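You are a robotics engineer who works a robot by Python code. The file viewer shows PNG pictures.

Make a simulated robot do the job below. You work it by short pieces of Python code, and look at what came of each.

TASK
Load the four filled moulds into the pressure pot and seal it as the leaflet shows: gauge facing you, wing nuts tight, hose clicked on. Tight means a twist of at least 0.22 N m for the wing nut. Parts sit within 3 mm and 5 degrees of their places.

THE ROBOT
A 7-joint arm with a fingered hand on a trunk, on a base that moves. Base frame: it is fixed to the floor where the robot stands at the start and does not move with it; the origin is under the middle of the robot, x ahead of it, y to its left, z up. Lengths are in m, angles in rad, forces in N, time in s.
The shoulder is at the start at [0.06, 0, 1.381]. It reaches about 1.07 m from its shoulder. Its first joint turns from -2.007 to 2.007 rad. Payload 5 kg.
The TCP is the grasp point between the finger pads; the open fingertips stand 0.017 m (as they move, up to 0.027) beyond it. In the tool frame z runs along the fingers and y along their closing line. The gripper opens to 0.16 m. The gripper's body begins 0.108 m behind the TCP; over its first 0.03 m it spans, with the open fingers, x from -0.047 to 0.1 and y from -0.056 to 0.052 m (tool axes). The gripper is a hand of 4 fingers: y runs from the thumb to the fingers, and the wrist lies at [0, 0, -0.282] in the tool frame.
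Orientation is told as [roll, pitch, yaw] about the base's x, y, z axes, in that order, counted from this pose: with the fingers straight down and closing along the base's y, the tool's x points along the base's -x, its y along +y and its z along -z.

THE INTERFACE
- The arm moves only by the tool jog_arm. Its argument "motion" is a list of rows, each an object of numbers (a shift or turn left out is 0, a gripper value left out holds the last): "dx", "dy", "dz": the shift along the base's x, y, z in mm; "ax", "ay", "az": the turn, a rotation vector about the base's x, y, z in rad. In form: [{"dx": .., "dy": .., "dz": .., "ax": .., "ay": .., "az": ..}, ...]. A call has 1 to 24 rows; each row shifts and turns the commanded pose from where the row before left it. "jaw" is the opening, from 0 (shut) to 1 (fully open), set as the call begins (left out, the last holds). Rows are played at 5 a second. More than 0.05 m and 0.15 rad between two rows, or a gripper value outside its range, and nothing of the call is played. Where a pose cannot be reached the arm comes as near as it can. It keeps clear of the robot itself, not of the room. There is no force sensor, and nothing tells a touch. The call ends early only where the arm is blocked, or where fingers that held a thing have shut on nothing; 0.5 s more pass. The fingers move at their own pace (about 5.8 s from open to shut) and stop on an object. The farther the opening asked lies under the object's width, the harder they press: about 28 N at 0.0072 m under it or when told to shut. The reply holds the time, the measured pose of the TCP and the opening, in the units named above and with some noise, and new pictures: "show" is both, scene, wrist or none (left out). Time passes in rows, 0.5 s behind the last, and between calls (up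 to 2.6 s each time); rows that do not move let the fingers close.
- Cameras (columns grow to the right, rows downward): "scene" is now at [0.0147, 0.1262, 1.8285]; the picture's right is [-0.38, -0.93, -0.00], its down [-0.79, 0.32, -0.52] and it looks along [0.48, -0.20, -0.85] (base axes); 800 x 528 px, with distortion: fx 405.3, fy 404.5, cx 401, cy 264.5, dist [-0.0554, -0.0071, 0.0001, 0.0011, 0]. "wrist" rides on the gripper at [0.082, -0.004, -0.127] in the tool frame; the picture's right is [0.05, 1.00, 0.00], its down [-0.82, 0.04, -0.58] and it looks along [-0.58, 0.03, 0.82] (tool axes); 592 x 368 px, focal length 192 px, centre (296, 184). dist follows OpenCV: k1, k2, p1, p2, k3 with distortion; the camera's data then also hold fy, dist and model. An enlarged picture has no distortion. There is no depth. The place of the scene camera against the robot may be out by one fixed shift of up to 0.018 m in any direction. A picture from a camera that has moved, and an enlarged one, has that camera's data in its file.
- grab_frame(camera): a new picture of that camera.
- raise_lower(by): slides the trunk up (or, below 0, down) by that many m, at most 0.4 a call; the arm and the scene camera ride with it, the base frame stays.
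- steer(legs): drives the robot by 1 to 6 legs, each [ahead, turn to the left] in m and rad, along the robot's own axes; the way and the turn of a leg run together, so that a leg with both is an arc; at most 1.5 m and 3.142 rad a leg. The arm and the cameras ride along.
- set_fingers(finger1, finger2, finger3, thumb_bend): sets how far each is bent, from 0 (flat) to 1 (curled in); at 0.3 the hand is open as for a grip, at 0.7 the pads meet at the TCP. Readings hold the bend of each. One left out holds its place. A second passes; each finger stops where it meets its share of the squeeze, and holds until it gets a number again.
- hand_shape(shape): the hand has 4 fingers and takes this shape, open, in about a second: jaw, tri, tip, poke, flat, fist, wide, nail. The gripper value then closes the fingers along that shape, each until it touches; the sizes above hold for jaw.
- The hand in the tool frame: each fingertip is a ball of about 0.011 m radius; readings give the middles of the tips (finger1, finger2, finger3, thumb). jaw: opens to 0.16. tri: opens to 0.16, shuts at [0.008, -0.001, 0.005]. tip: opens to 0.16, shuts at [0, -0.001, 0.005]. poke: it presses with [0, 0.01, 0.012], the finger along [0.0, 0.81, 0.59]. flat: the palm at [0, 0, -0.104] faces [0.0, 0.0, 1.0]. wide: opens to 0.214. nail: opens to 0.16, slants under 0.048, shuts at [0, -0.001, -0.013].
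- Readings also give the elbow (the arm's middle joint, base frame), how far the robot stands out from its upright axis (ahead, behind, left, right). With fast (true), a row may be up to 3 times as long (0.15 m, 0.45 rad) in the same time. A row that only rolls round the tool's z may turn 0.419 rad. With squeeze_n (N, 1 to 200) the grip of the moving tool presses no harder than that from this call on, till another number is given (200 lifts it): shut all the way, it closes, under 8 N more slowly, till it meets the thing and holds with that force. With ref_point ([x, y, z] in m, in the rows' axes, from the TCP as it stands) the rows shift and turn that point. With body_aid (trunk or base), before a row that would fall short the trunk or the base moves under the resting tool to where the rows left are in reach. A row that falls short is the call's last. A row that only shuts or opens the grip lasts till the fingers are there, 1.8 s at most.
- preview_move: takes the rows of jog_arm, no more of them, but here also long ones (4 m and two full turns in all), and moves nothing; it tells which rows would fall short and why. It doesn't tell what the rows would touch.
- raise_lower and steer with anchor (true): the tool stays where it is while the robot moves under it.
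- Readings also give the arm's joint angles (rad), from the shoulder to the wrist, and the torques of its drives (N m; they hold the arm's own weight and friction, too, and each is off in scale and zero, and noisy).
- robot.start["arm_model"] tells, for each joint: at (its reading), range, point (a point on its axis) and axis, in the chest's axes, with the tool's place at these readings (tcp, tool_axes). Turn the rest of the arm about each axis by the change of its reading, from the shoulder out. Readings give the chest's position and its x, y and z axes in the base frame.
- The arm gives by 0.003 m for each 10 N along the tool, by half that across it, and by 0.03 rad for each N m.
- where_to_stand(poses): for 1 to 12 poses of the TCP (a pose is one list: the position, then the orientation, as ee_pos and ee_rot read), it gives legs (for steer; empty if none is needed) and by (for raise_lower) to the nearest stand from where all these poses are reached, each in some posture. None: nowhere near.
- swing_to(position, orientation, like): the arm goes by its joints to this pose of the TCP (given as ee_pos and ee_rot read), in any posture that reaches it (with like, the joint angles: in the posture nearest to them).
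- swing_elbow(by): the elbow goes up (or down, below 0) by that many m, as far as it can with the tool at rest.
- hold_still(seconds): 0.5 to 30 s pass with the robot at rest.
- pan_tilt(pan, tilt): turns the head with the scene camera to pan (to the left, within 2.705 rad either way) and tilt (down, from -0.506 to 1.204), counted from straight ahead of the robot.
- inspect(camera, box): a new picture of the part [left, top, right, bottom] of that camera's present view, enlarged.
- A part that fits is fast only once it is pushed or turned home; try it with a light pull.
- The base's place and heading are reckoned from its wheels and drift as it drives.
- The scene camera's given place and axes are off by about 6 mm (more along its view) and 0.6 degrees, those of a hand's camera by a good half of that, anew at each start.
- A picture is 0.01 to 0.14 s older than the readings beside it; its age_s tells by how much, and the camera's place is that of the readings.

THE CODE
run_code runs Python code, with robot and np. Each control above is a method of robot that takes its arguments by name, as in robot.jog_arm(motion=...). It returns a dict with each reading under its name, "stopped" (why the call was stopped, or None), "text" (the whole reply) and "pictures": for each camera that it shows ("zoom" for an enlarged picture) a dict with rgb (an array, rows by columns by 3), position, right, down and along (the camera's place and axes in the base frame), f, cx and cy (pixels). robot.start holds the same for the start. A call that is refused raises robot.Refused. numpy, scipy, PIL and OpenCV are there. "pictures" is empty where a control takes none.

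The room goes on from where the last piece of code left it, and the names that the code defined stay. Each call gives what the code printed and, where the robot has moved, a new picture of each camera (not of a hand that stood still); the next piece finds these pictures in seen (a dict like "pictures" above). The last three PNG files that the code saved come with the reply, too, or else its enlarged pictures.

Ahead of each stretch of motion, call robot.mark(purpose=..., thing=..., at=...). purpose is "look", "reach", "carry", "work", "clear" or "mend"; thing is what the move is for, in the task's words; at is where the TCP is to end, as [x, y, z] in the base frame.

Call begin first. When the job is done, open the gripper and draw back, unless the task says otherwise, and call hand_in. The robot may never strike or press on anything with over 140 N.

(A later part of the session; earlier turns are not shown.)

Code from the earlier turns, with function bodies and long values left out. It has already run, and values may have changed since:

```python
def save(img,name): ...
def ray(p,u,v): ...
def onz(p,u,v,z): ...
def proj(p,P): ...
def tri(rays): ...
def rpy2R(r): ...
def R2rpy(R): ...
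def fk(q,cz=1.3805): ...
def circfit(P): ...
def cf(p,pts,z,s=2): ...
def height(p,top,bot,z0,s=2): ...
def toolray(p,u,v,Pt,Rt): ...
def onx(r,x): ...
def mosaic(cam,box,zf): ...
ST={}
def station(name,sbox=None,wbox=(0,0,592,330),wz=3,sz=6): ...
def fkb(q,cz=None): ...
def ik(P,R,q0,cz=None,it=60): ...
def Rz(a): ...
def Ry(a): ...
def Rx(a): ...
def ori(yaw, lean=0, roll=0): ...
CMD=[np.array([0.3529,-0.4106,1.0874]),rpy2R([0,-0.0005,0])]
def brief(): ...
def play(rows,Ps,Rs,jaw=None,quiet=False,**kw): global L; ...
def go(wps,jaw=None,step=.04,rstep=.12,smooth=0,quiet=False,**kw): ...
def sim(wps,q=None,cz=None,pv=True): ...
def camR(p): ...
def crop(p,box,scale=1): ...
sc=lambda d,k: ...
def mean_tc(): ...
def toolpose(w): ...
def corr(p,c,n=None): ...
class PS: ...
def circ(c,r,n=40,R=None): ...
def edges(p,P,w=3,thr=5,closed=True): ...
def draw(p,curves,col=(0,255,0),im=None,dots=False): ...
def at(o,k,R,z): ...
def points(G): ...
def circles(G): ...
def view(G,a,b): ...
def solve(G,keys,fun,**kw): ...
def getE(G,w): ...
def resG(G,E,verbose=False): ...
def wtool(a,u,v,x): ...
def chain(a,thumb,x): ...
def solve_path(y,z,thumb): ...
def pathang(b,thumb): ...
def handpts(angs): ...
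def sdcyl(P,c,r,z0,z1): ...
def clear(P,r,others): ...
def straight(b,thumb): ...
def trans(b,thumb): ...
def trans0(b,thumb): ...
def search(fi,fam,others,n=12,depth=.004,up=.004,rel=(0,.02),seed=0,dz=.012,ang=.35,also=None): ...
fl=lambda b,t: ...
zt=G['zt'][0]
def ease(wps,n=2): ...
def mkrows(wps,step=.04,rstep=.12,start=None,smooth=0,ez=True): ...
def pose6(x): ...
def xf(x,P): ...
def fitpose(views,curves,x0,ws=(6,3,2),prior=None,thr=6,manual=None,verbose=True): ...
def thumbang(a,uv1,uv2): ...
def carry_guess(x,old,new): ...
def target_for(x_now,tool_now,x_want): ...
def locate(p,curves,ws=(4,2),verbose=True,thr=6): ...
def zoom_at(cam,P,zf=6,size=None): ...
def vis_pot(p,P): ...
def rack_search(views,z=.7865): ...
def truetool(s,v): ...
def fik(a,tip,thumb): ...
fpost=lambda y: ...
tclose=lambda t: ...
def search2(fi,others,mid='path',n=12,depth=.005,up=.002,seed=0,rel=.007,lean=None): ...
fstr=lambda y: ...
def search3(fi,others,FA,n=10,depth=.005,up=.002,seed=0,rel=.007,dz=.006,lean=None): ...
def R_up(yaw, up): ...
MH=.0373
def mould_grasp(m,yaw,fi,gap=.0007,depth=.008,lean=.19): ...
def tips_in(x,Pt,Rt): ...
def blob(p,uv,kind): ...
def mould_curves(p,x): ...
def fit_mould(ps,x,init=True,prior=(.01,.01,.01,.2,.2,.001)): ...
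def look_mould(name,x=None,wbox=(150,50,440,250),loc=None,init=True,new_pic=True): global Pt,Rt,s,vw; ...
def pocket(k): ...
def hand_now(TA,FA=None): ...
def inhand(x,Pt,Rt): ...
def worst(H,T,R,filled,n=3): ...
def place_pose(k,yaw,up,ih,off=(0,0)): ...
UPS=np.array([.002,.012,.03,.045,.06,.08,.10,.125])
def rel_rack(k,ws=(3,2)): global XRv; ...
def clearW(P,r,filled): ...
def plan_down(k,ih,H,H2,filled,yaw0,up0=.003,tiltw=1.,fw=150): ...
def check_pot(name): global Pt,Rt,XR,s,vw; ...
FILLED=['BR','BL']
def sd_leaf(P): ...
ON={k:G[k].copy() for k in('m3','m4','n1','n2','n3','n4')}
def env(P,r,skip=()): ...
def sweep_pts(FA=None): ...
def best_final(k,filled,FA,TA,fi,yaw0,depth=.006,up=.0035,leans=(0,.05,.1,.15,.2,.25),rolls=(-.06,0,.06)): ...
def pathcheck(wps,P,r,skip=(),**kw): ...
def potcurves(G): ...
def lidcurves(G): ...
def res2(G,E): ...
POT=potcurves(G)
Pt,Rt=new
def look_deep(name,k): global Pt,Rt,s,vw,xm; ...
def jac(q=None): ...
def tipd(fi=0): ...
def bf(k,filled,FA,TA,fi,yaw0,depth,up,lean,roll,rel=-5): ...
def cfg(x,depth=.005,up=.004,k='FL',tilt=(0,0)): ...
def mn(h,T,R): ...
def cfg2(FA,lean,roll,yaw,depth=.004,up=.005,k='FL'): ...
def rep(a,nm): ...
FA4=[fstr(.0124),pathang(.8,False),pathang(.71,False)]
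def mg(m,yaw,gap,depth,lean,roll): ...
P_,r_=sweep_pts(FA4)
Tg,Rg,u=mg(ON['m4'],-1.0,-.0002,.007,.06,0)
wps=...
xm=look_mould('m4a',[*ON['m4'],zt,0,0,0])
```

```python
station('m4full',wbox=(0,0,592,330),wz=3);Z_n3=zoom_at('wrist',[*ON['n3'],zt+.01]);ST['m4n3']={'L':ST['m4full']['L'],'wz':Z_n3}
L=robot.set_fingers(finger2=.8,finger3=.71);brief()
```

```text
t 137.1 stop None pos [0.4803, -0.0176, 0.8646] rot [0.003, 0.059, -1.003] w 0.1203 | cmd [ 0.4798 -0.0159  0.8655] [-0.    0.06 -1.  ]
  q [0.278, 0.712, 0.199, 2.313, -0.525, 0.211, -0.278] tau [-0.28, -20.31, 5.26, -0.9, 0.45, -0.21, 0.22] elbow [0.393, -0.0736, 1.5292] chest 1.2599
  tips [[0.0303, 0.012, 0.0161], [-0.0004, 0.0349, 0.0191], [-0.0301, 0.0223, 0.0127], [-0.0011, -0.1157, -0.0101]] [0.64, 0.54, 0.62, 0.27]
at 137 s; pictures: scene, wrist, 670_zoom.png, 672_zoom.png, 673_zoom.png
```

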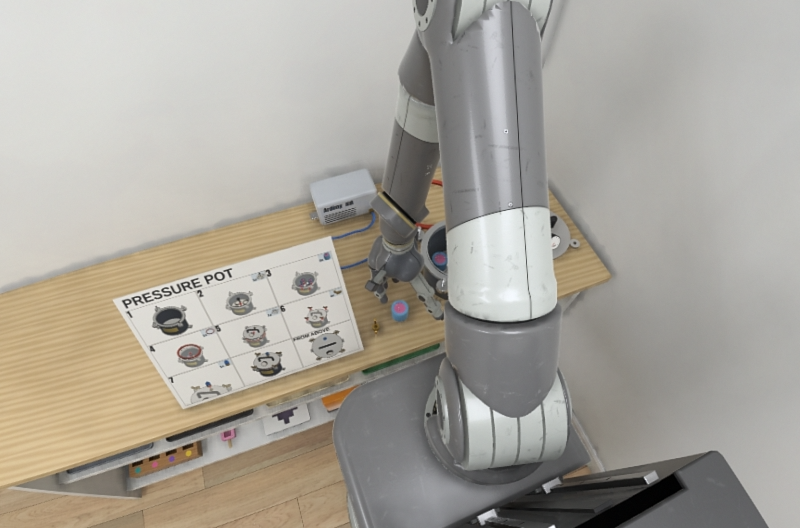

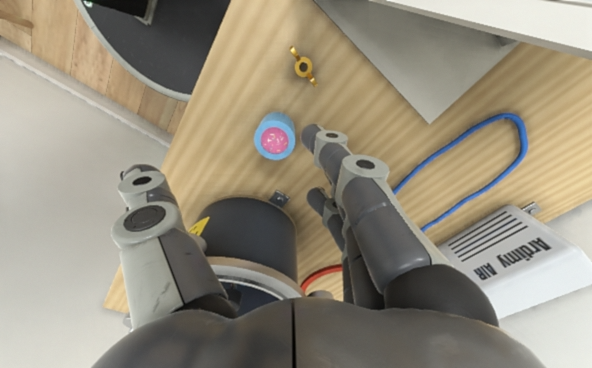

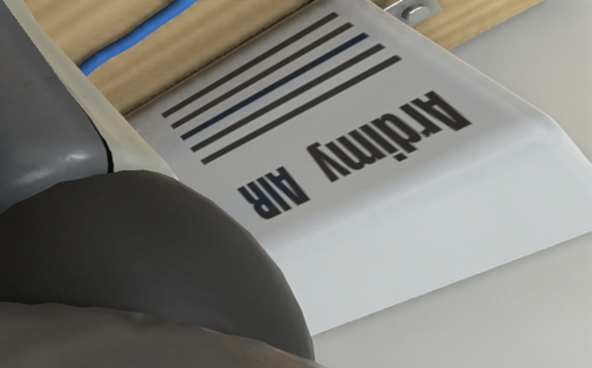

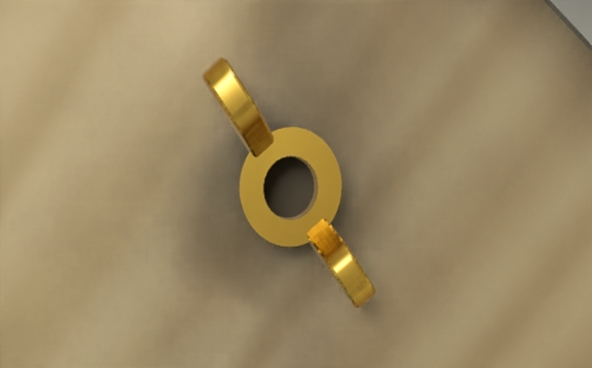

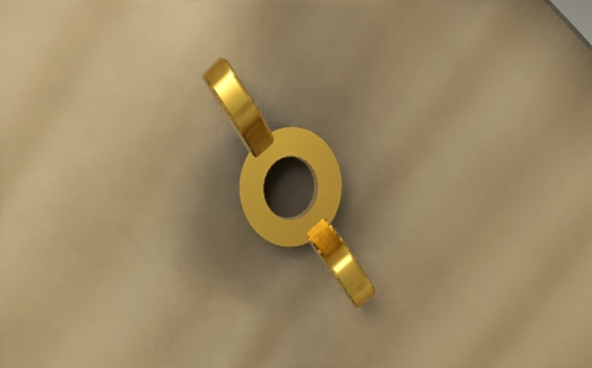

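```python
z=zoom_at('scene',CMD[0]+[0,0,.04]);save(z['rgb'],'a.png')
z=mosaic('wrist',(290,110,440,310),4);save(z['rgb'],'b.png')
print(L['text'])
```

```text
clock: 137.1
ee_pos: [0.4803, -0.0176, 0.8646]
ee_rot: [0.003, 0.059, -1.003]
gripper_width: 0.1203
shape: fingers
bend: [0.64, 0.54, 0.62, 0.27]
fingertips: [[0.0303, 0.012, 0.0161], [-0.0004, 0.0349, 0.0191], [-0.0301, 0.0223, 0.0127], [-0.0011, -0.1157, -0.0101]]
joint angles: [0.278, 0.712, 0.199, 2.313, -0.525, 0.211, -0.278]
joint torques: [-0.28, -20.31, 5.26, -0.9, 0.45, -0.21, 0.22]
elbow: [0.393, -0.0736, 1.5292]
trunk travel left (down, up): [-0.87, 0.12]
robot x, y, heading: [0.0584, -0.0003, 0.004]
stands out: [0.496, 0.302, 0.345, 0.345]
chest position: [0.0621, -0.0004, 1.2599]
chest axes: [[1.0, -0.0004, -0.0001], [0.0004, 1.0, 0.0], [0.0001, 0.0, 1.0]]
head pan, tilt: [-0.384, 1.025]
at 137 s; pictures: a.png, b.png
```

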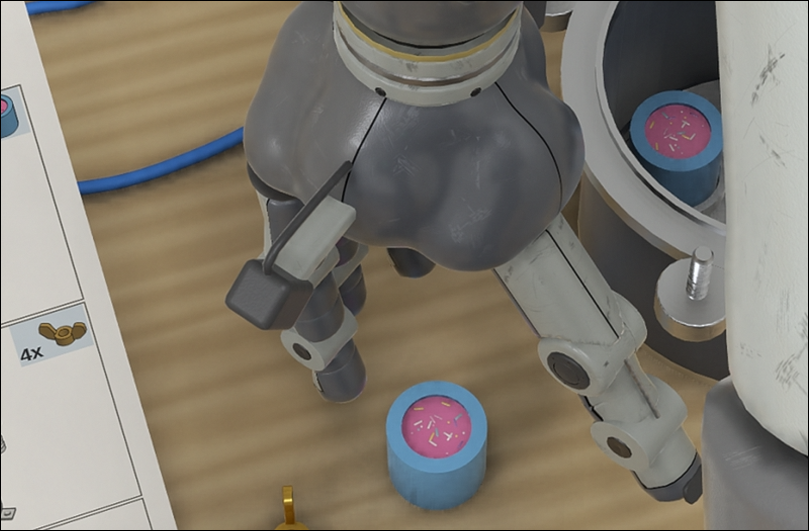

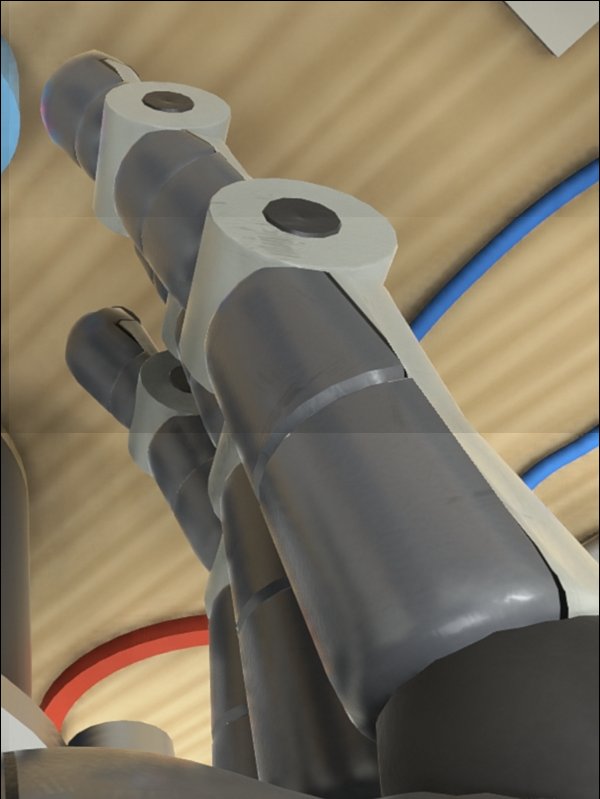

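```python
m4=xm[:2].copy()
go([(CMD[0]+[-.0005,0,-.008],None)],step=.008,squeeze_n=200)
L=robot.set_fingers(finger2=.8,finger3=.71);brief()
```

```text
t 138.0 stop None pos [0.479, -0.0176, 0.8584] rot [0.003, 0.059, -1.003] w 0.1214 | cmd [ 0.4793 -0.0159  0.8575] [-0.    0.06 -1.  ]
  q [0.265, 0.73, 0.183, 2.311, -0.524, 0.188, -0.267] tau [-1.09, -19.95, 5.31, -0.91, 0.5, -0.25, 0.24] elbow [0.4022, -0.0706, 1.523] chest 1.2599
  tips [[0.0303, 0.012, 0.0161], [-0.0005, 0.0236, 0.0172], [-0.0304, 0.0103, 0.0055], [-0.0001, -0.117, -0.0106]] [0.64, 0.59, 0.7, 0.23]
t 139.3 stop None pos [0.4792, -0.0175, 0.8581] rot [0.003, 0.059, -1.003] w 0.1206 | cmd [ 0.4793 -0.0159  0.8575] [-0.    0.06 -1.  ]
  q [0.264, 0.731, 0.183, 2.311, -0.524, 0.188, -0.267] tau [0.02, -20.48, 5.06, -0.91, 0.46, -0.13, 0.27] elbow [0.4022, -0.0706, 1.523] chest 1.2599
  tips [[0.0303, 0.012, 0.0161], [-0.0002, 0.0069, 0.0072], [-0.0303, 0.0078, 0.0055], [-0.0001, -0.117, -0.0106]] [0.64, 0.71, 0.71, 0.25]
at 139 s; pictures: scene, wrist
```

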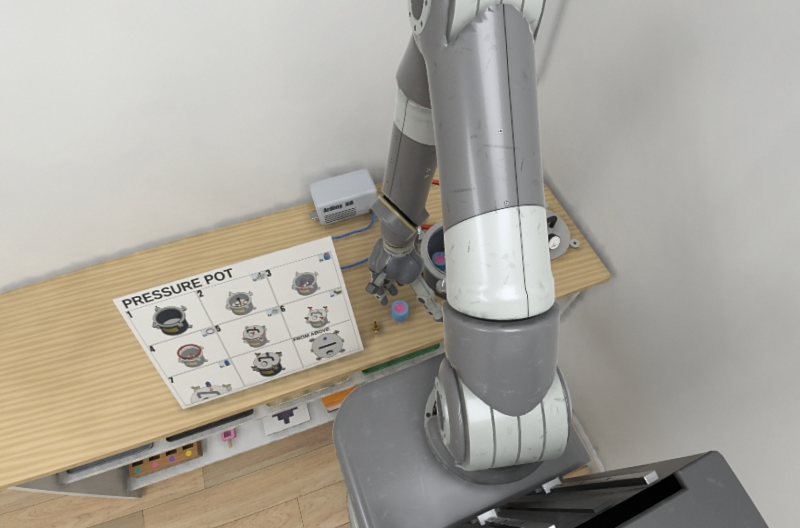

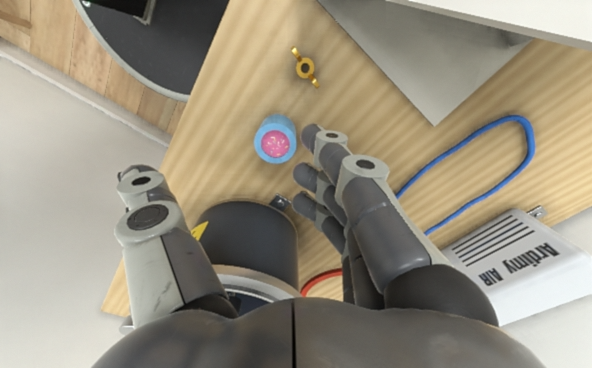

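```python
Tg,Rg,u=mg(m4,-1.0,-.0002,.007,.06,0);err=np.array([-.0002,-.0015,.001]);Tc=Tg-err+[0,0,-.0005]
go([(Tc+u*.005+[0,0,.004],None),(Tc,None,.003)],step=.006,squeeze_n=10)
xm=look_mould('m4b',[*m4,zt,0,0,0])
```

```text
t 141.4 stop None pos [0.4781, -0.0222, 0.828] rot [0.004, 0.06, -1.004] w 0.1226 | cmd [ 0.4758 -0.0218  0.824 ] [-0.    0.06 -1.  ]
  q [0.229, 0.813, 0.129, 2.281, -0.522, 0.112, -0.241] tau [1.21, -14.96, -0.26, 2.55, 0.24, 0.98, 0.24] elbow [0.4228, -0.066, 1.499] chest 1.2599
  tips [[0.0303, 0.012, 0.0161], [-0.0007, -0.0016, -0.0007], [-0.0303, 0.0078, 0.0055], [-0.0006, -0.1187, -0.0122]] [0.64, 0.76, 0.71, 0.3]
fit [ 0.4536 -0.0184  0.7803  0.0116  0.0059  0.0001] n 118 inl 109 sd [0.     0.0001 0.0001 0.0016 0.0016 0.001 ]
tips r,ang,z [[0.0362, 60.0, 0.0329], [0.0239, -7.0, 0.0483], [0.0525, -25.0, 0.0408], [0.0998, -139.0, 0.0594]]
err [0.0027 0.0016 0.0037] top in tool [ 0.0139 -0.0202  0.0109] axis [ 0.0438  0.0033 -0.999 ]
at 141 s; pictures: scene, wrist, a.png
```

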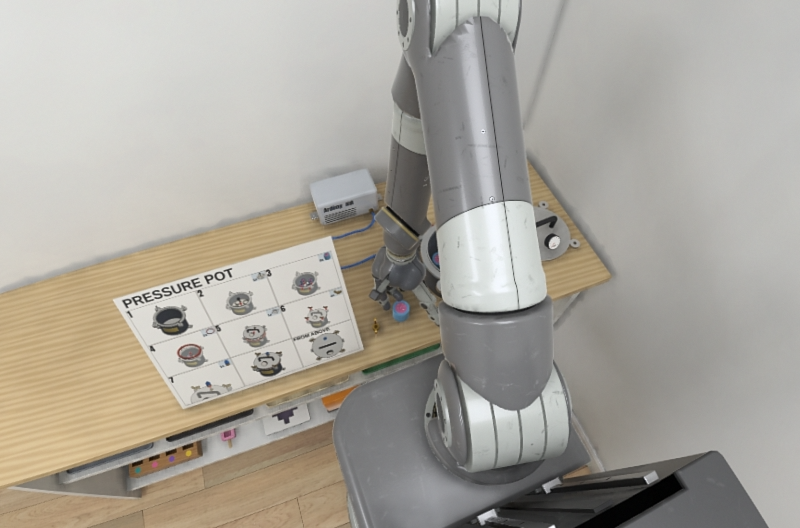

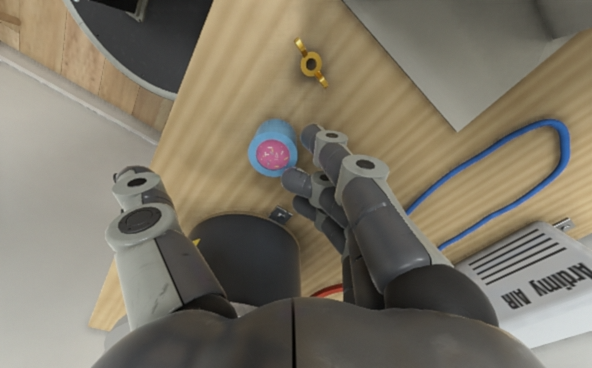

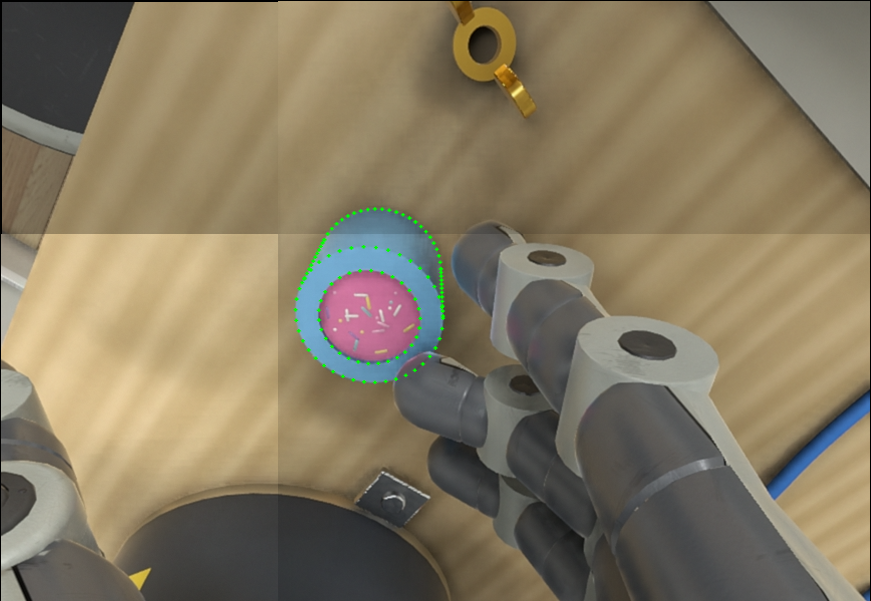

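```python
dt=np.array(L['joint torques'])-np.array([-.4,-21.3,4.8,-.3,.46,-.2,.26])
q=np.array(L['joint angles'])
out=fkb(q);print([np.round(o,3) for o in out])
z=zoom_at('scene',CMD[0]+[-.02,-.03,.05],5);save(z['rgb'],'a.png')
z=mosaic('wrist',(60,130,400,368),3);save(z['rgb'],'b.png')
```

```text
[array([ 0.478, -0.023,  0.827]), array([[-0.537,  0.843, -0.026],
       [ 0.842,  0.537,  0.052],
       [ 0.058,  0.006, -0.998]]), array([[ 0.12 ,  0.   ,  1.16 ],
       [ 0.12 ,  0.   ,  1.26 ],
       [ 0.202, -0.019,  1.34 ],
       [ 0.421, -0.065,  1.497],
       [ 0.468, -0.06 ,  1.374],
       [ 0.485, -0.037,  1.109],
       [ 0.483, -0.033,  1.039]]), array([[ 0.   , -0.   , -1.   ],
       [ 0.227,  0.974, -0.   ],
       [ 0.707, -0.165,  0.687],
       [ 0.139,  0.986,  0.093],
       [ 0.064,  0.085, -0.994],
       [-0.29 ,  0.845, -0.449],
       [-0.026,  0.052, -0.998]])]
at 141 s; pictures: a.png, b.png
```

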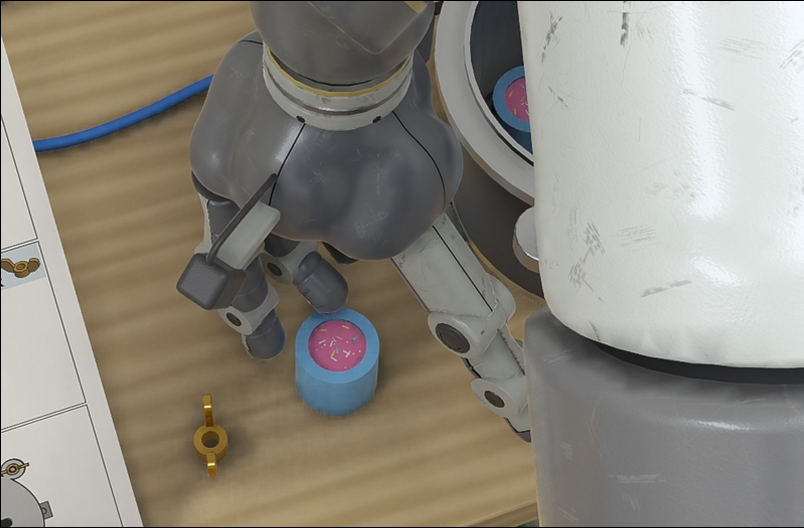

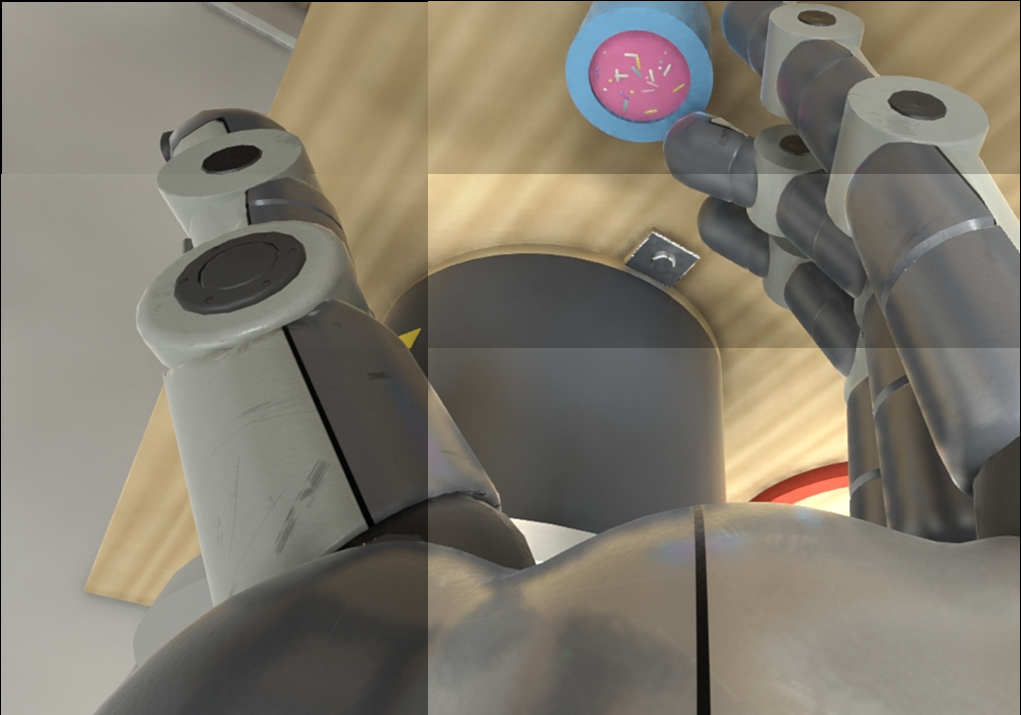

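```python
T=CMD[0]+[.003,.002,.009]
robot.mark(purpose='mend',thing='mould',at=T.tolist())
go([(T,None)],step=.005)
L=robot.set_fingers(finger2=.81);brief()
xm=look_mould('m4c',[*m4,zt,0,0,0])
```

```text
t 142.4 stop None pos [0.4782, -0.0205, 0.8338] rot [0.002, 0.06, -1.003] w 0.1234 | cmd [ 0.4788 -0.0198  0.833 ] [-0.    0.06 -1.  ]
  q [0.23, 0.799, 0.138, 2.285, -0.522, 0.129, -0.244] tau [-0.06, -20.84, 4.79, 0.27, 0.34, -0.13, 0.23] elbow [0.4171, -0.0644, 1.5037] chest 1.2598
  tips [[0.0303, 0.012, 0.0161], [-0.0002, -0.0011, -0.0003], [-0.0303, 0.0078, 0.0055], [-0.0002, -0.12, -0.0126]] [0.64, 0.75, 0.71, 0.27]
t 143.7 stop None pos [0.4783, -0.0204, 0.8337] rot [0.002, 0.06, -1.003] w 0.1218 | cmd [ 0.4788 -0.0198  0.833 ] [-0.    0.06 -1.  ]
  q [0.232, 0.799, 0.138, 2.285, -0.522, 0.129, -0.246] tau [-0.54, -21.48, 4.84, -0.32, 0.37, -0.14, 0.24] elbow [0.4171, -0.0644, 1.5037] chest 1.2599
  tips [[0.0303, 0.012, 0.0161], [0.0008, -0.0068, -0.0073], [-0.0303, 0.0078, 0.0055], [0.0001, -0.118, -0.0117]] [0.64, 0.79, 0.71, 0.3]
fit [ 0.4547 -0.0185  0.7797 -0.0024  0.0005 -0.0001] n 121 inl 116 sd [0.     0.0001 0.0001 0.0016 0.0015 0.001 ]
tips r,ang,z [[0.0369, 59.0, 0.0387], [0.0201, -13.0, 0.0602], [0.053, -25.0, 0.0455], [0.0983, -138.0, 0.0642]]
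err [ 0.0014  0.0003 -0.0005] top in tool [ 0.0136 -0.021   0.0164] axis [ 0.0625  0.0032 -0.998 ]
at 144 s; pictures: scene, wrist, a.png
```

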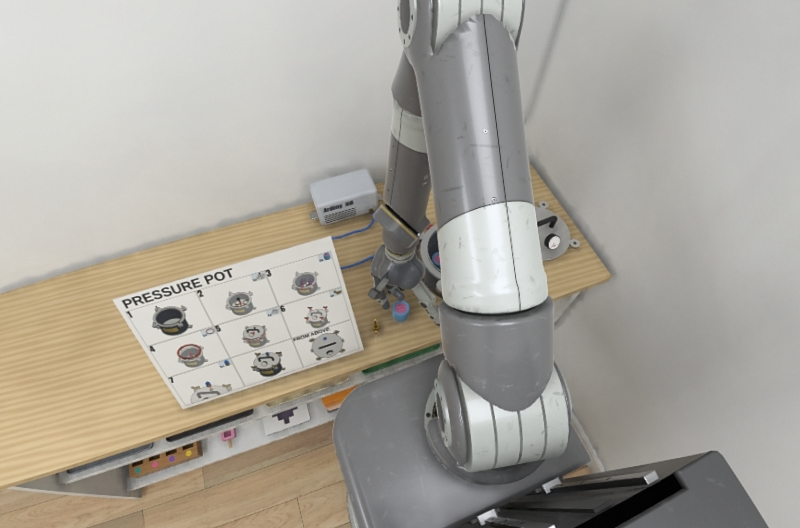

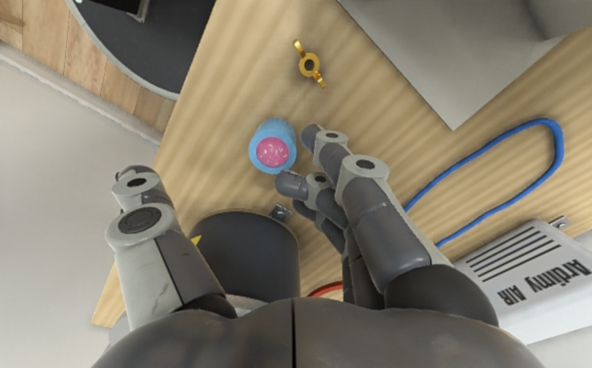

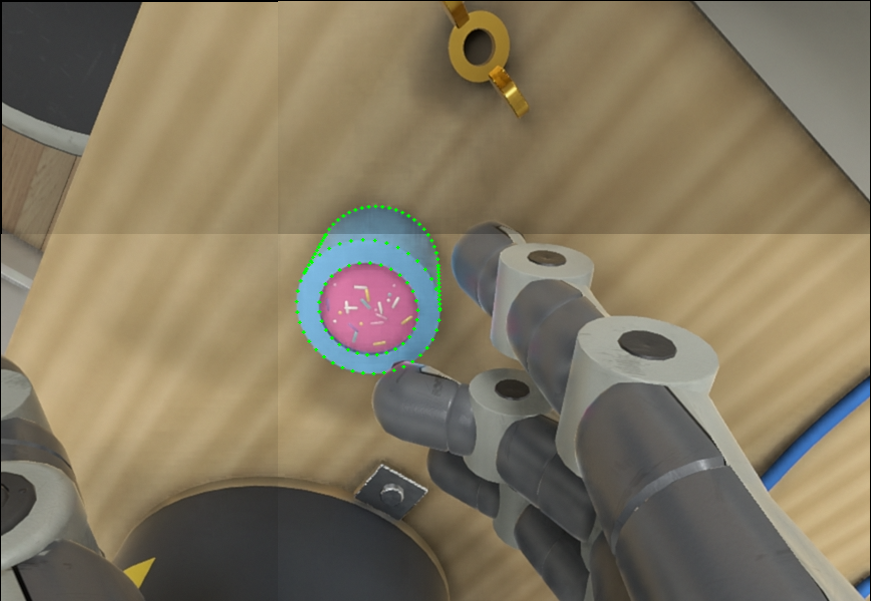

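```python
T=CMD[0]+[-.0042,-.0044,-.0088]
robot.mark(purpose='reach',thing='mould',at=T.tolist())
go([(CMD[0]+[-.001,-.001,-.006],None),(T,None)],step=.003)
xm=look_mould('m4d',[*m4,zt,0,0,0])
```

```text
t 145.2 stop None pos [0.4749, -0.0257, 0.8252] rot [0.002, 0.06, -1.003] w 0.1226 | cmd [ 0.4746 -0.0242  0.8242] [-0.    0.06 -1.  ]
  q [0.23, 0.819, 0.122, 2.286, -0.522, 0.103, -0.243] tau [-0.91, -21.42, 4.05, 0.04, 0.49, -0.06, 0.24] elbow [0.4218, -0.0687, 1.4959] chest 1.2599
  tips [[0.0303, 0.012, 0.0161], [0.0001, -0.0113, -0.0117], [-0.0303, 0.0078, 0.0055], [-0.0003, -0.119, -0.0118]] [0.64, 0.81, 0.71, 0.27]
fit [ 0.4533 -0.0185  0.7793 -0.0052  0.0001 -0.0001] n 110 inl 103 sd [0.0001 0.0001 0.0001 0.0016 0.0017 0.001 ]
tips r,ang,z [[0.0308, 61.0, 0.0313], [0.0177, -45.0, 0.057], [0.0519, -31.0, 0.038], [0.1055, -138.0, 0.0567]]
err [0.0003 0.     0.0005] top in tool [ 0.0161 -0.0151  0.0091] axis [ 0.0634  0.0038 -0.998 ]
at 145 s; pictures: scene, wrist, a.png
```

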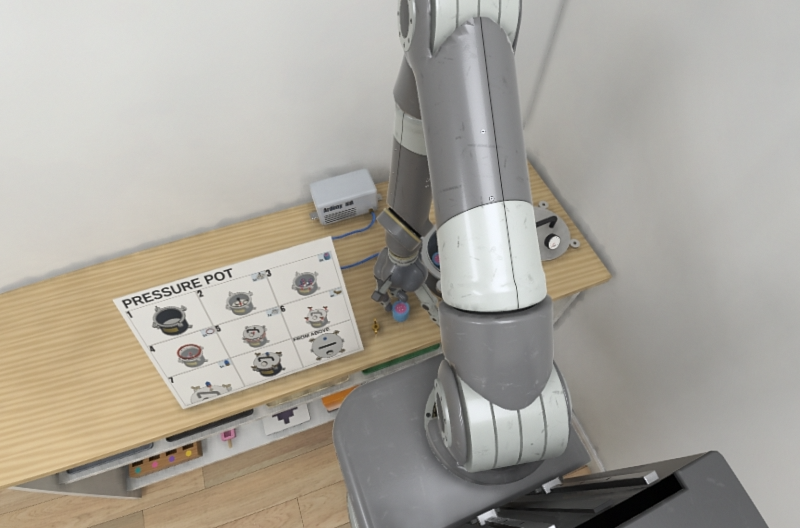

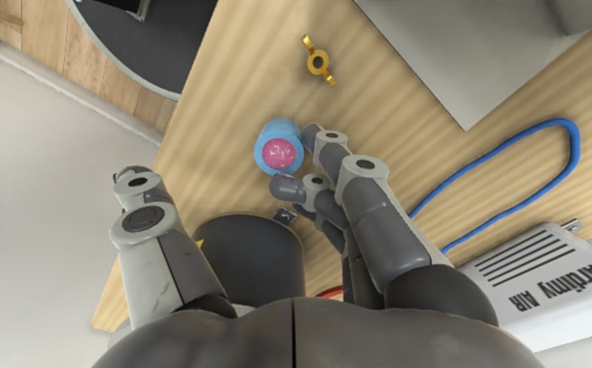

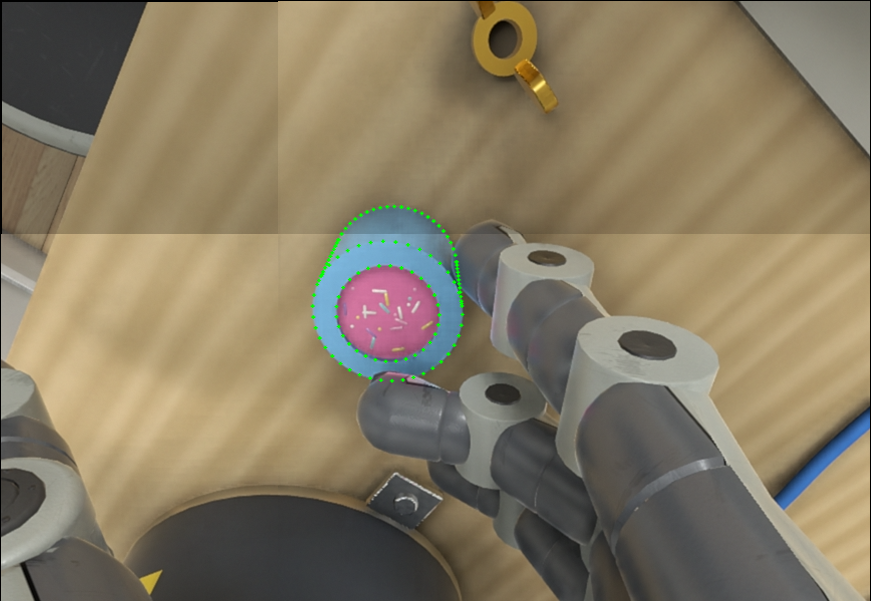

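```python
L=robot.set_fingers(thumb_bend=1)
L=robot.jog_arm(motion=[{'dz':0}]*10,squeeze_n=4);brief();print(tipd())
xm=look_mould('m4e',xm)
```

```text
t 149.0 stop None pos [0.4746, -0.0259, 0.8255] rot [0.0, 0.06, -1.003] w 0.0446 | cmd [ 0.4746 -0.0242  0.8242] [-0.    0.06 -1.  ]
  q [0.232, 0.817, 0.122, 2.286, -0.524, 0.105, -0.244] tau [-0.08, -21.13, 5.58, -0.38, 0.33, -0.27, 0.19] elbow [0.4235, -0.0647, 1.4974] chest 1.2599
  tips [[0.0303, 0.0148, 0.0162], [0.0001, -0.0113, -0.0117], [-0.0303, 0.0078, 0.0055], [0.0005, -0.0358, 0.0116]] [0.63, 0.81, 0.71, 0.67]
0.05890297106258733
fit [ 0.4549 -0.018   0.7805 -0.0529  0.0418  0.0001] n 107 inl 84 sd [0.0001 0.0001 0.0002 0.0016 0.0017 0.001 ]
tips r,ang,z [[0.0298, 61.0, 0.0321], [0.018, -63.0, 0.0558], [0.0504, -36.0, 0.0374], [0.0291, -115.0, 0.0311]]
err [ 0.     -0.0002  0.0007] top in tool [ 0.0164 -0.0109  0.0082] axis [ 0.0811  0.0637 -0.9947]
at 149 s; pictures: scene, wrist, a.png
```

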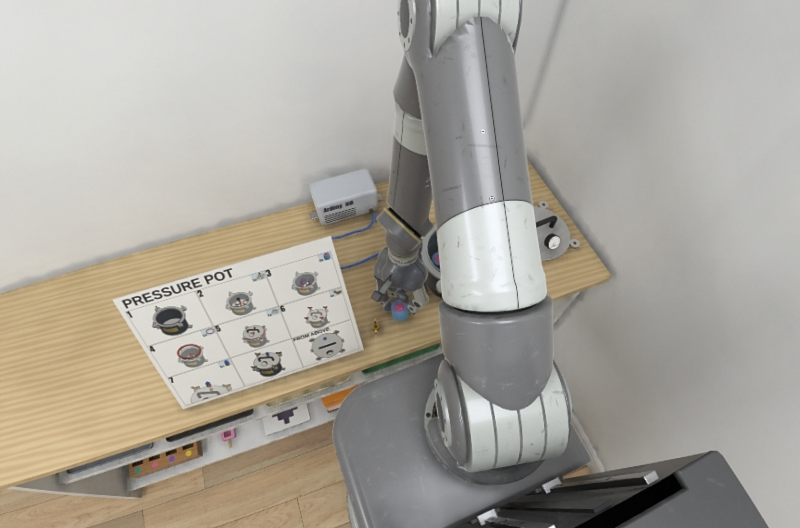

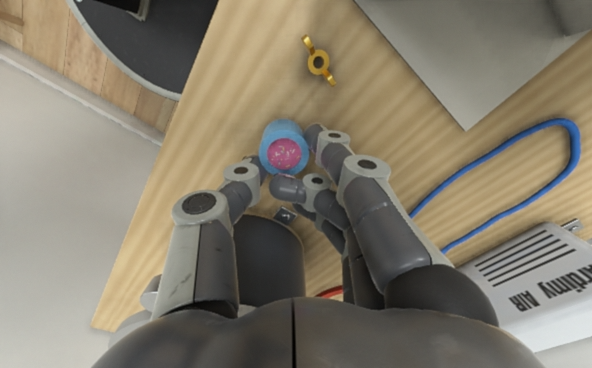

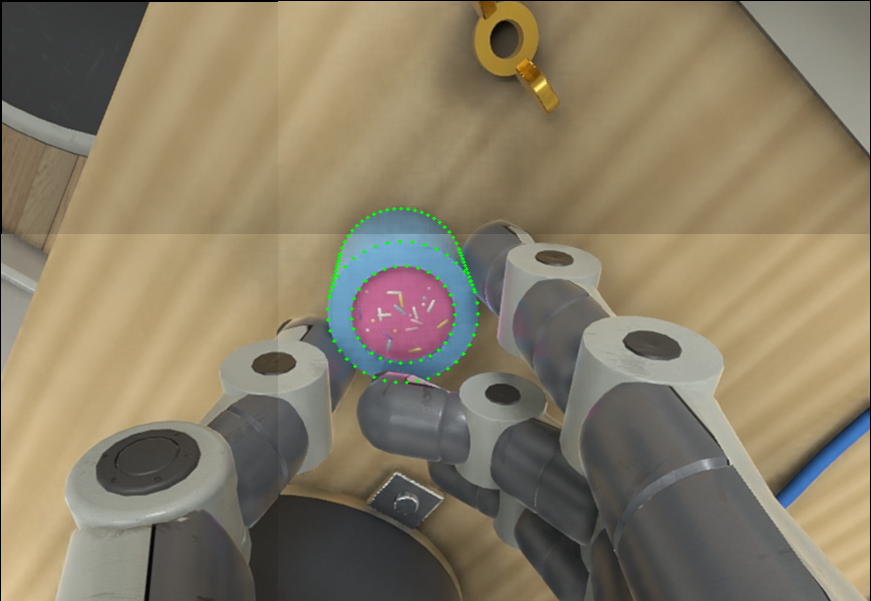

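```python
TA=thumbang('m4e',(147,457),(274,363))
FA=[fstr(.0148),fik(pathang(.8,False),[-.0113,-.0117],False),fik(pathang(.71,False),[.0078,.0055],False)];print(FA)
H=hand_now(TA,FA);H2=hand_now(TA+[-3,0,0],[fstr(.0124)]+FA[1:]);ih=inhand(xm,Pt,Rt);print(ih)
PL=plan_down('FL',ih,H,H2,FILLED,-.9,.0045)
for p in PL: print(p[0],R2rpy(p[1]))
```

```text
m4e [-0.0567 -0.0475] [-0.0421 -0.008 ] [-0.0358, 0.0116] [0.0557 0.0421 0.0206] -19.3 [39.6 -2.4]
[array([7.9265, 3.    , 3.    ]), array([-4.8169, 47.8761, 35.2504]), array([-8.9225, 35.5592, 24.3084])]
(array([ 0.0134, -0.0133,  0.0453]), array([ 0.0811,  0.0637, -0.9947]))
0.0045 [-0.9566  0.      0.      0.0091  0.019 ] [(-0.9, 'rod:d3'), (-0.8, 'BL:d3'), (2.5, 'FR:d4'), (3.4, 'wall:d1')]
0.012 [-0.9566  0.      0.      0.0091  0.019 ] [(-0.9, 'rod:d3'), (3.4, 'wall:d1'), (3.5, 'wall:d4'), (4.5, 'FR:d4')]
0.03 [-0.9263  2.3831  0.3663  0.0051 -0.0035] [(0.6, 'knob:d2'), (1.9, 'rod:d3'), (2.5, 'wall:d1'), (4.2, 'knob:d3')]
0.045 [-0.8779  6.0547  0.6971 -0.0037  0.0081] [(-1.0, 'knob:d2'), (-0.6, 'knob:d3'), (1.4, 'wall:d1'), (7.9, 'rod:d3')]
0.06 [-0.8649  8.0269 -0.6158  0.0248  0.0301] [(1.4, 'knob:d3'), (4.5, 'knob:d4'), (4.6, 'wall:d1'), (6.7, 'knob:d2')]
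0.08 [-0.8784  7.0944 -0.8239  0.032   0.0182] [(5.1, 'wall:d1'), (9.5, 'knob:d3'), (9.5, 'knob:d4'), (16.5, 'rod:d3')]
0.1 [-0.8784  6.5189 -0.0041  0.0217  0.012 ] [(12.2, 'wall:d1'), (25.1, 'knob:d4'), (28.5, 'knob:d3'), (31.7, 'rod:d4')]
0.125 [-0.8784  6.5269 -0.016   0.0174  0.0096] [(34.3, 'wall:d1'), (48.1, 'knob:d4'), (49.2, 'wall:d4'), (50.4, 'stud:d1')]
released [(-0.9, 'rod:d3'), (-0.8, 'BL:d3'), (1.0, 'wall:d4'), (1.1, 'FR:d4'), (4.2, 'wall:d1')]
[ 0.4968 -0.1642  0.8396] [ 0.0537  0.0996 -0.9549]
[ 0.4968 -0.1642  0.8471] [ 0.0537  0.0996 -0.9549]
[ 0.4984 -0.163   0.8655] [ 0.0699  0.0831 -0.9232]
[ 0.5029 -0.1614  0.8804] [ 0.0554  0.0835 -0.876 ]
[ 0.506  -0.1638  0.8947] [ 0.0573  0.1196 -0.863 ]
[ 0.5044 -0.1645  0.9149] [ 0.0706  0.1174 -0.8752]
[ 0.5036 -0.1633  0.9351] [ 0.0687  0.1056 -0.8753]
[ 0.5035 -0.1631  0.9602] [ 0.0678  0.1007 -0.8754]
at 149 s; pictures: none, as the robot has not moved
```

```python
UPS0=UPS.copy();UPS=np.array([.002,.012,.02,.028,.036,.044,.052,.06,.07,.085,.1,.125])
PL=plan_down('FL',ih,H,H2,FILLED,-.9,.005,tiltw=.7,fw=60)
for p in PL: print(p[0],R2rpy(p[1]))
for i in (4,5,6):
    D=clearW(H[0]@PL[i][1].T+PL[i][0],H[1],FILLED);print([(k,H[2][j],round(v[j]*1000,1)) for k,v in D.items() for j in np.where(v<.003)[0]])
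```

```text
0.005 [-0.9632  0.      0.      0.0109  0.0285] [(-0.9, 'rod:d3'), (-0.6, 'BL:d3'), (2.6, 'FR:d4'), (3.6, 'wall:d1')]
0.012 [-0.9632  0.      0.      0.0109  0.0285] [(-0.9, 'rod:d3'), (3.6, 'wall:d1'), (4.1, 'wall:d4'), (4.4, 'BL:d3')]
0.02 [-0.9411  1.9827  0.5338  0.0214  0.0208] [(1.6, 'knob:d2'), (1.6, 'rod:d3'), (3.4, 'wall:d1'), (6.0, 'wall:d4')]
0.028 [-0.9338  2.8124  0.9188  0.0138 -0.0122] [(0.7, 'knob:d2'), (1.8, 'rod:d3'), (2.7, 'wall:d1'), (4.8, 'wall:d4')]
0.036 [-0.9124  4.7202  1.1489  0.0101 -0.0156] [(0.2, 'knob:d2'), (1.4, 'knob:d3'), (2.1, 'wall:d1'), (4.4, 'rod:d3')]
0.044 [-0.8819  7.5423  0.8458 -0.0033 -0.0211] [(-0.9, 'knob:d2'), (-0.4, 'knob:d3'), (1.3, 'wall:d1'), (8.0, 'rod:d2')]
0.052 [-0.8713  9.3886 -0.4568  0.006  -0.0126] [(0.9, 'knob:d2'), (1.3, 'knob:d3'), (3.4, 'wall:d1'), (4.9, 'knob:d4')]
0.06 [-0.8711  9.8162 -0.9132  0.0229 -0.0008] [(1.8, 'knob:d3'), (3.8, 'knob:d4'), (5.0, 'wall:d1'), (7.0, 'knob:d2')]
0.07 [-0.8816  9.0565 -0.9548  0.0283 -0.0087] [(3.4, 'knob:d3'), (5.1, 'knob:d4'), (5.3, 'wall:d1'), (11.8, 'rod:d3')]
0.085 [-0.8905  8.0292 -0.3892  0.0326 -0.0078] [(5.2, 'wall:d1'), (12.5, 'knob:d4'), (14.8, 'knob:d3'), (20.6, 'rod:d4')]
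0.1 [-0.8903  7.4797  0.4851  0.0241 -0.0066] [(12.4, 'wall:d1'), (24.9, 'knob:d4'), (29.2, 'knob:d3'), (31.5, 'rod:d4')]
0.125 [-0.8902  7.4987  0.4838  0.0206 -0.0058] [(34.5, 'wall:d1'), (47.9, 'knob:d4'), (49.1, 'wall:d4'), (51.1, 'stud:d1')]
released [(-0.9, 'rod:d3'), (-0.6, 'BL:d3'), (1.1, 'FR:d4'), (1.5, 'wall:d4'), (4.4, 'wall:d1')]
[ 0.4972 -0.1644  0.8399] [ 0.0468  0.1064 -0.9622]
[ 0.4972 -0.1644  0.8469] [ 0.0468  0.1064 -0.9622]
[ 0.499  -0.1639  0.8549] [ 0.0598  0.1108 -0.939 ]
[ 0.4984 -0.163   0.8636] [ 0.0821  0.0849 -0.9297]
[ 0.5003 -0.1622  0.8717] [ 0.0825  0.0796 -0.9083]
[ 0.5031 -0.1614  0.8799] [ 0.0782  0.0652 -0.8783]
[ 0.5054 -0.1629  0.8877] [ 0.0775  0.0776 -0.8676]
[ 0.5064 -0.1641  0.8953] [ 0.0795  0.0982 -0.8671]
[ 0.5052 -0.1646  0.9055] [ 0.0889  0.0974 -0.8768]
[ 0.5041 -0.1644  0.9204] [ 0.0907  0.1016 -0.8855]
[ 0.5036 -0.1631  0.9354] [ 0.0845  0.0957 -0.8859]
[ 0.5037 -0.163   0.9605] [ 0.0815  0.0935 -0.8861]
[('wall', 'd1.1.2', np.float64(2.5)), ('wall', 'd1.1.3', np.float64(2.1)), ('wall', 'd1.1.4', np.float64(2.2)), ('wall', 'd1.1.5', np.float64(2.3)), ('wall', 'd1.2.0', np.float64(2.3)), ('wall', 'd1.2.1', np.float64(2.3)), ('wall', 'd1.2.2', np.float64(2.3)), ('wall', 'd1.2.3', np.float64(2.4)), ('wall', 'd1.2.4', np.float64(2.4)), ('wall', 'd1.2.5', np.float64(2.3)), ('knob', 'd2.2.3', np.float64(1.3)), ('knob', 'd2.2.4', np.float64(0.2)), ('knob', 'd2.2.5', np.float64(0.2)), ('knob', 'd3.2.4', np.float64(1.5)), ('knob', 'd3.2.5', np.float64(1.4))]
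[('wall', 'd1.1.3', np.float64(1.4)), ('wall', 'd1.1.4', np.float64(1.3)), ('wall', 'd1.1.5', np.float64(1.5)), ('wall', 'd1.2.0', np.float64(1.5)), ('wall', 'd1.2.1', np.float64(1.7)), ('wall', 'd1.2.2', np.float64(1.9)), ('wall', 'd1.2.3', np.float64(2.0)), ('wall', 'd1.2.4', np.float64(2.2)), ('wall', 'd1.2.5', np.float64(2.3)), ('knob', 'd2.2.3', np.float64(2.4)), ('knob', 'd2.2.4', np.float64(0.2)), ('knob', 'd2.2.5', np.float64(-0.9)), ('knob', 'd3.2.5', np.float64(-0.4))]
[('knob', 'd2.2.4', np.float64(2.8)), ('knob', 'd2.2.5', np.float64(0.9)), ('knob', 'd3.2.5', np.float64(1.3))]
at 149 s; pictures: none, as the robot has not moved
```

```python
ON.pop('m4',None)
robot.mark(purpose='carry',thing='mould',at=PL[0][0].tolist())
Rl=R_up(-.98,ih[1][:2])
wps=[(CMD[0]+[0,0,.012],None,.006),(CMD[0]+[.003,0,.05],Rl,.015),([.485,-.03,.98],Rl),([.497,-.09,.992],PL[-1][1]),(PL[-1][0]+[0,.003,.025],PL[-1][1]),(*PL[-1],.015),(*PL[-2],.012),(*PL[-3],.008),(*PL[-4],.008)]
MPt=ih[0]+np.vstack([circ([0,0,z],.02,16) for z in(0,MH)])@R_up(0,ih[1][:2])
pathcheck(wps[:-2],np.vstack([H[0],MPt]),np.r_[H[1],np.zeros(len(MPt))],step=.025,smooth=2)
go(wps,step=.025,smooth=2)
xm=look_mould('m4f',wbox=(100,0,490,270),loc=POT[:2]);print(worst(H,Pt,Rt,FILLED,5))
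```

```text
24 [(-13, 'pot', 23), (-2, 'table', 0), (16, 'n3', 0), (21, 'lug', 0), (53, 'leaf', 2), (94, 'hose', 0)]
t 154.8 stop None pos [0.5039, -0.1653, 0.9042] rot [0.087, 0.1, -0.88] w 0.0445 | cmd [ 0.5052 -0.1646  0.9055] [ 0.0889  0.0974 -0.8768]
  q [0.913, 0.724, 0.476, 2.155, -0.604, 0.497, -0.901] tau [-0.98, -21.11, 8.84, -3.0, 0.57, -0.17, 0.28] elbow [0.3071, -0.2119, 1.531] chest 1.2607
  tips [[0.0301, 0.0161, 0.0169], [0.0001, -0.0113, -0.0117], [-0.0303, 0.0078, 0.0055], [0.0001, -0.0347, 0.0121]] [0.63, 0.81, 0.71, 0.67]
loc [ 0.0008  0.0008 -0.     -0.0012 -0.0022  0.0002] 122 111
fit [ 0.4881 -0.1563  0.8602  0.0078 -0.0338  0.1193] n 110 inl 97 sd [0.0001 0.0001 0.0002 0.0016 0.0016 0.001 ]
tips r,ang,z [[0.03, 61.0, 0.032], [0.0189, -65.0, 0.0554], [0.0502, -37.0, 0.0359], [0.0292, -115.0, 0.0305]]
err [-0.0002  0.0004 -0.0003] top in tool [ 0.0166 -0.0099  0.0085] axis [ 0.1146  0.0562 -0.9918]
[(3.1, 'knob:d3'), (4.9, 'wall:d1'), (5.4, 'knob:d4'), (11.5, 'rod:d3'), (14.2, 'rod:d4')]
at 155 s; pictures: scene, wrist, a.png
```

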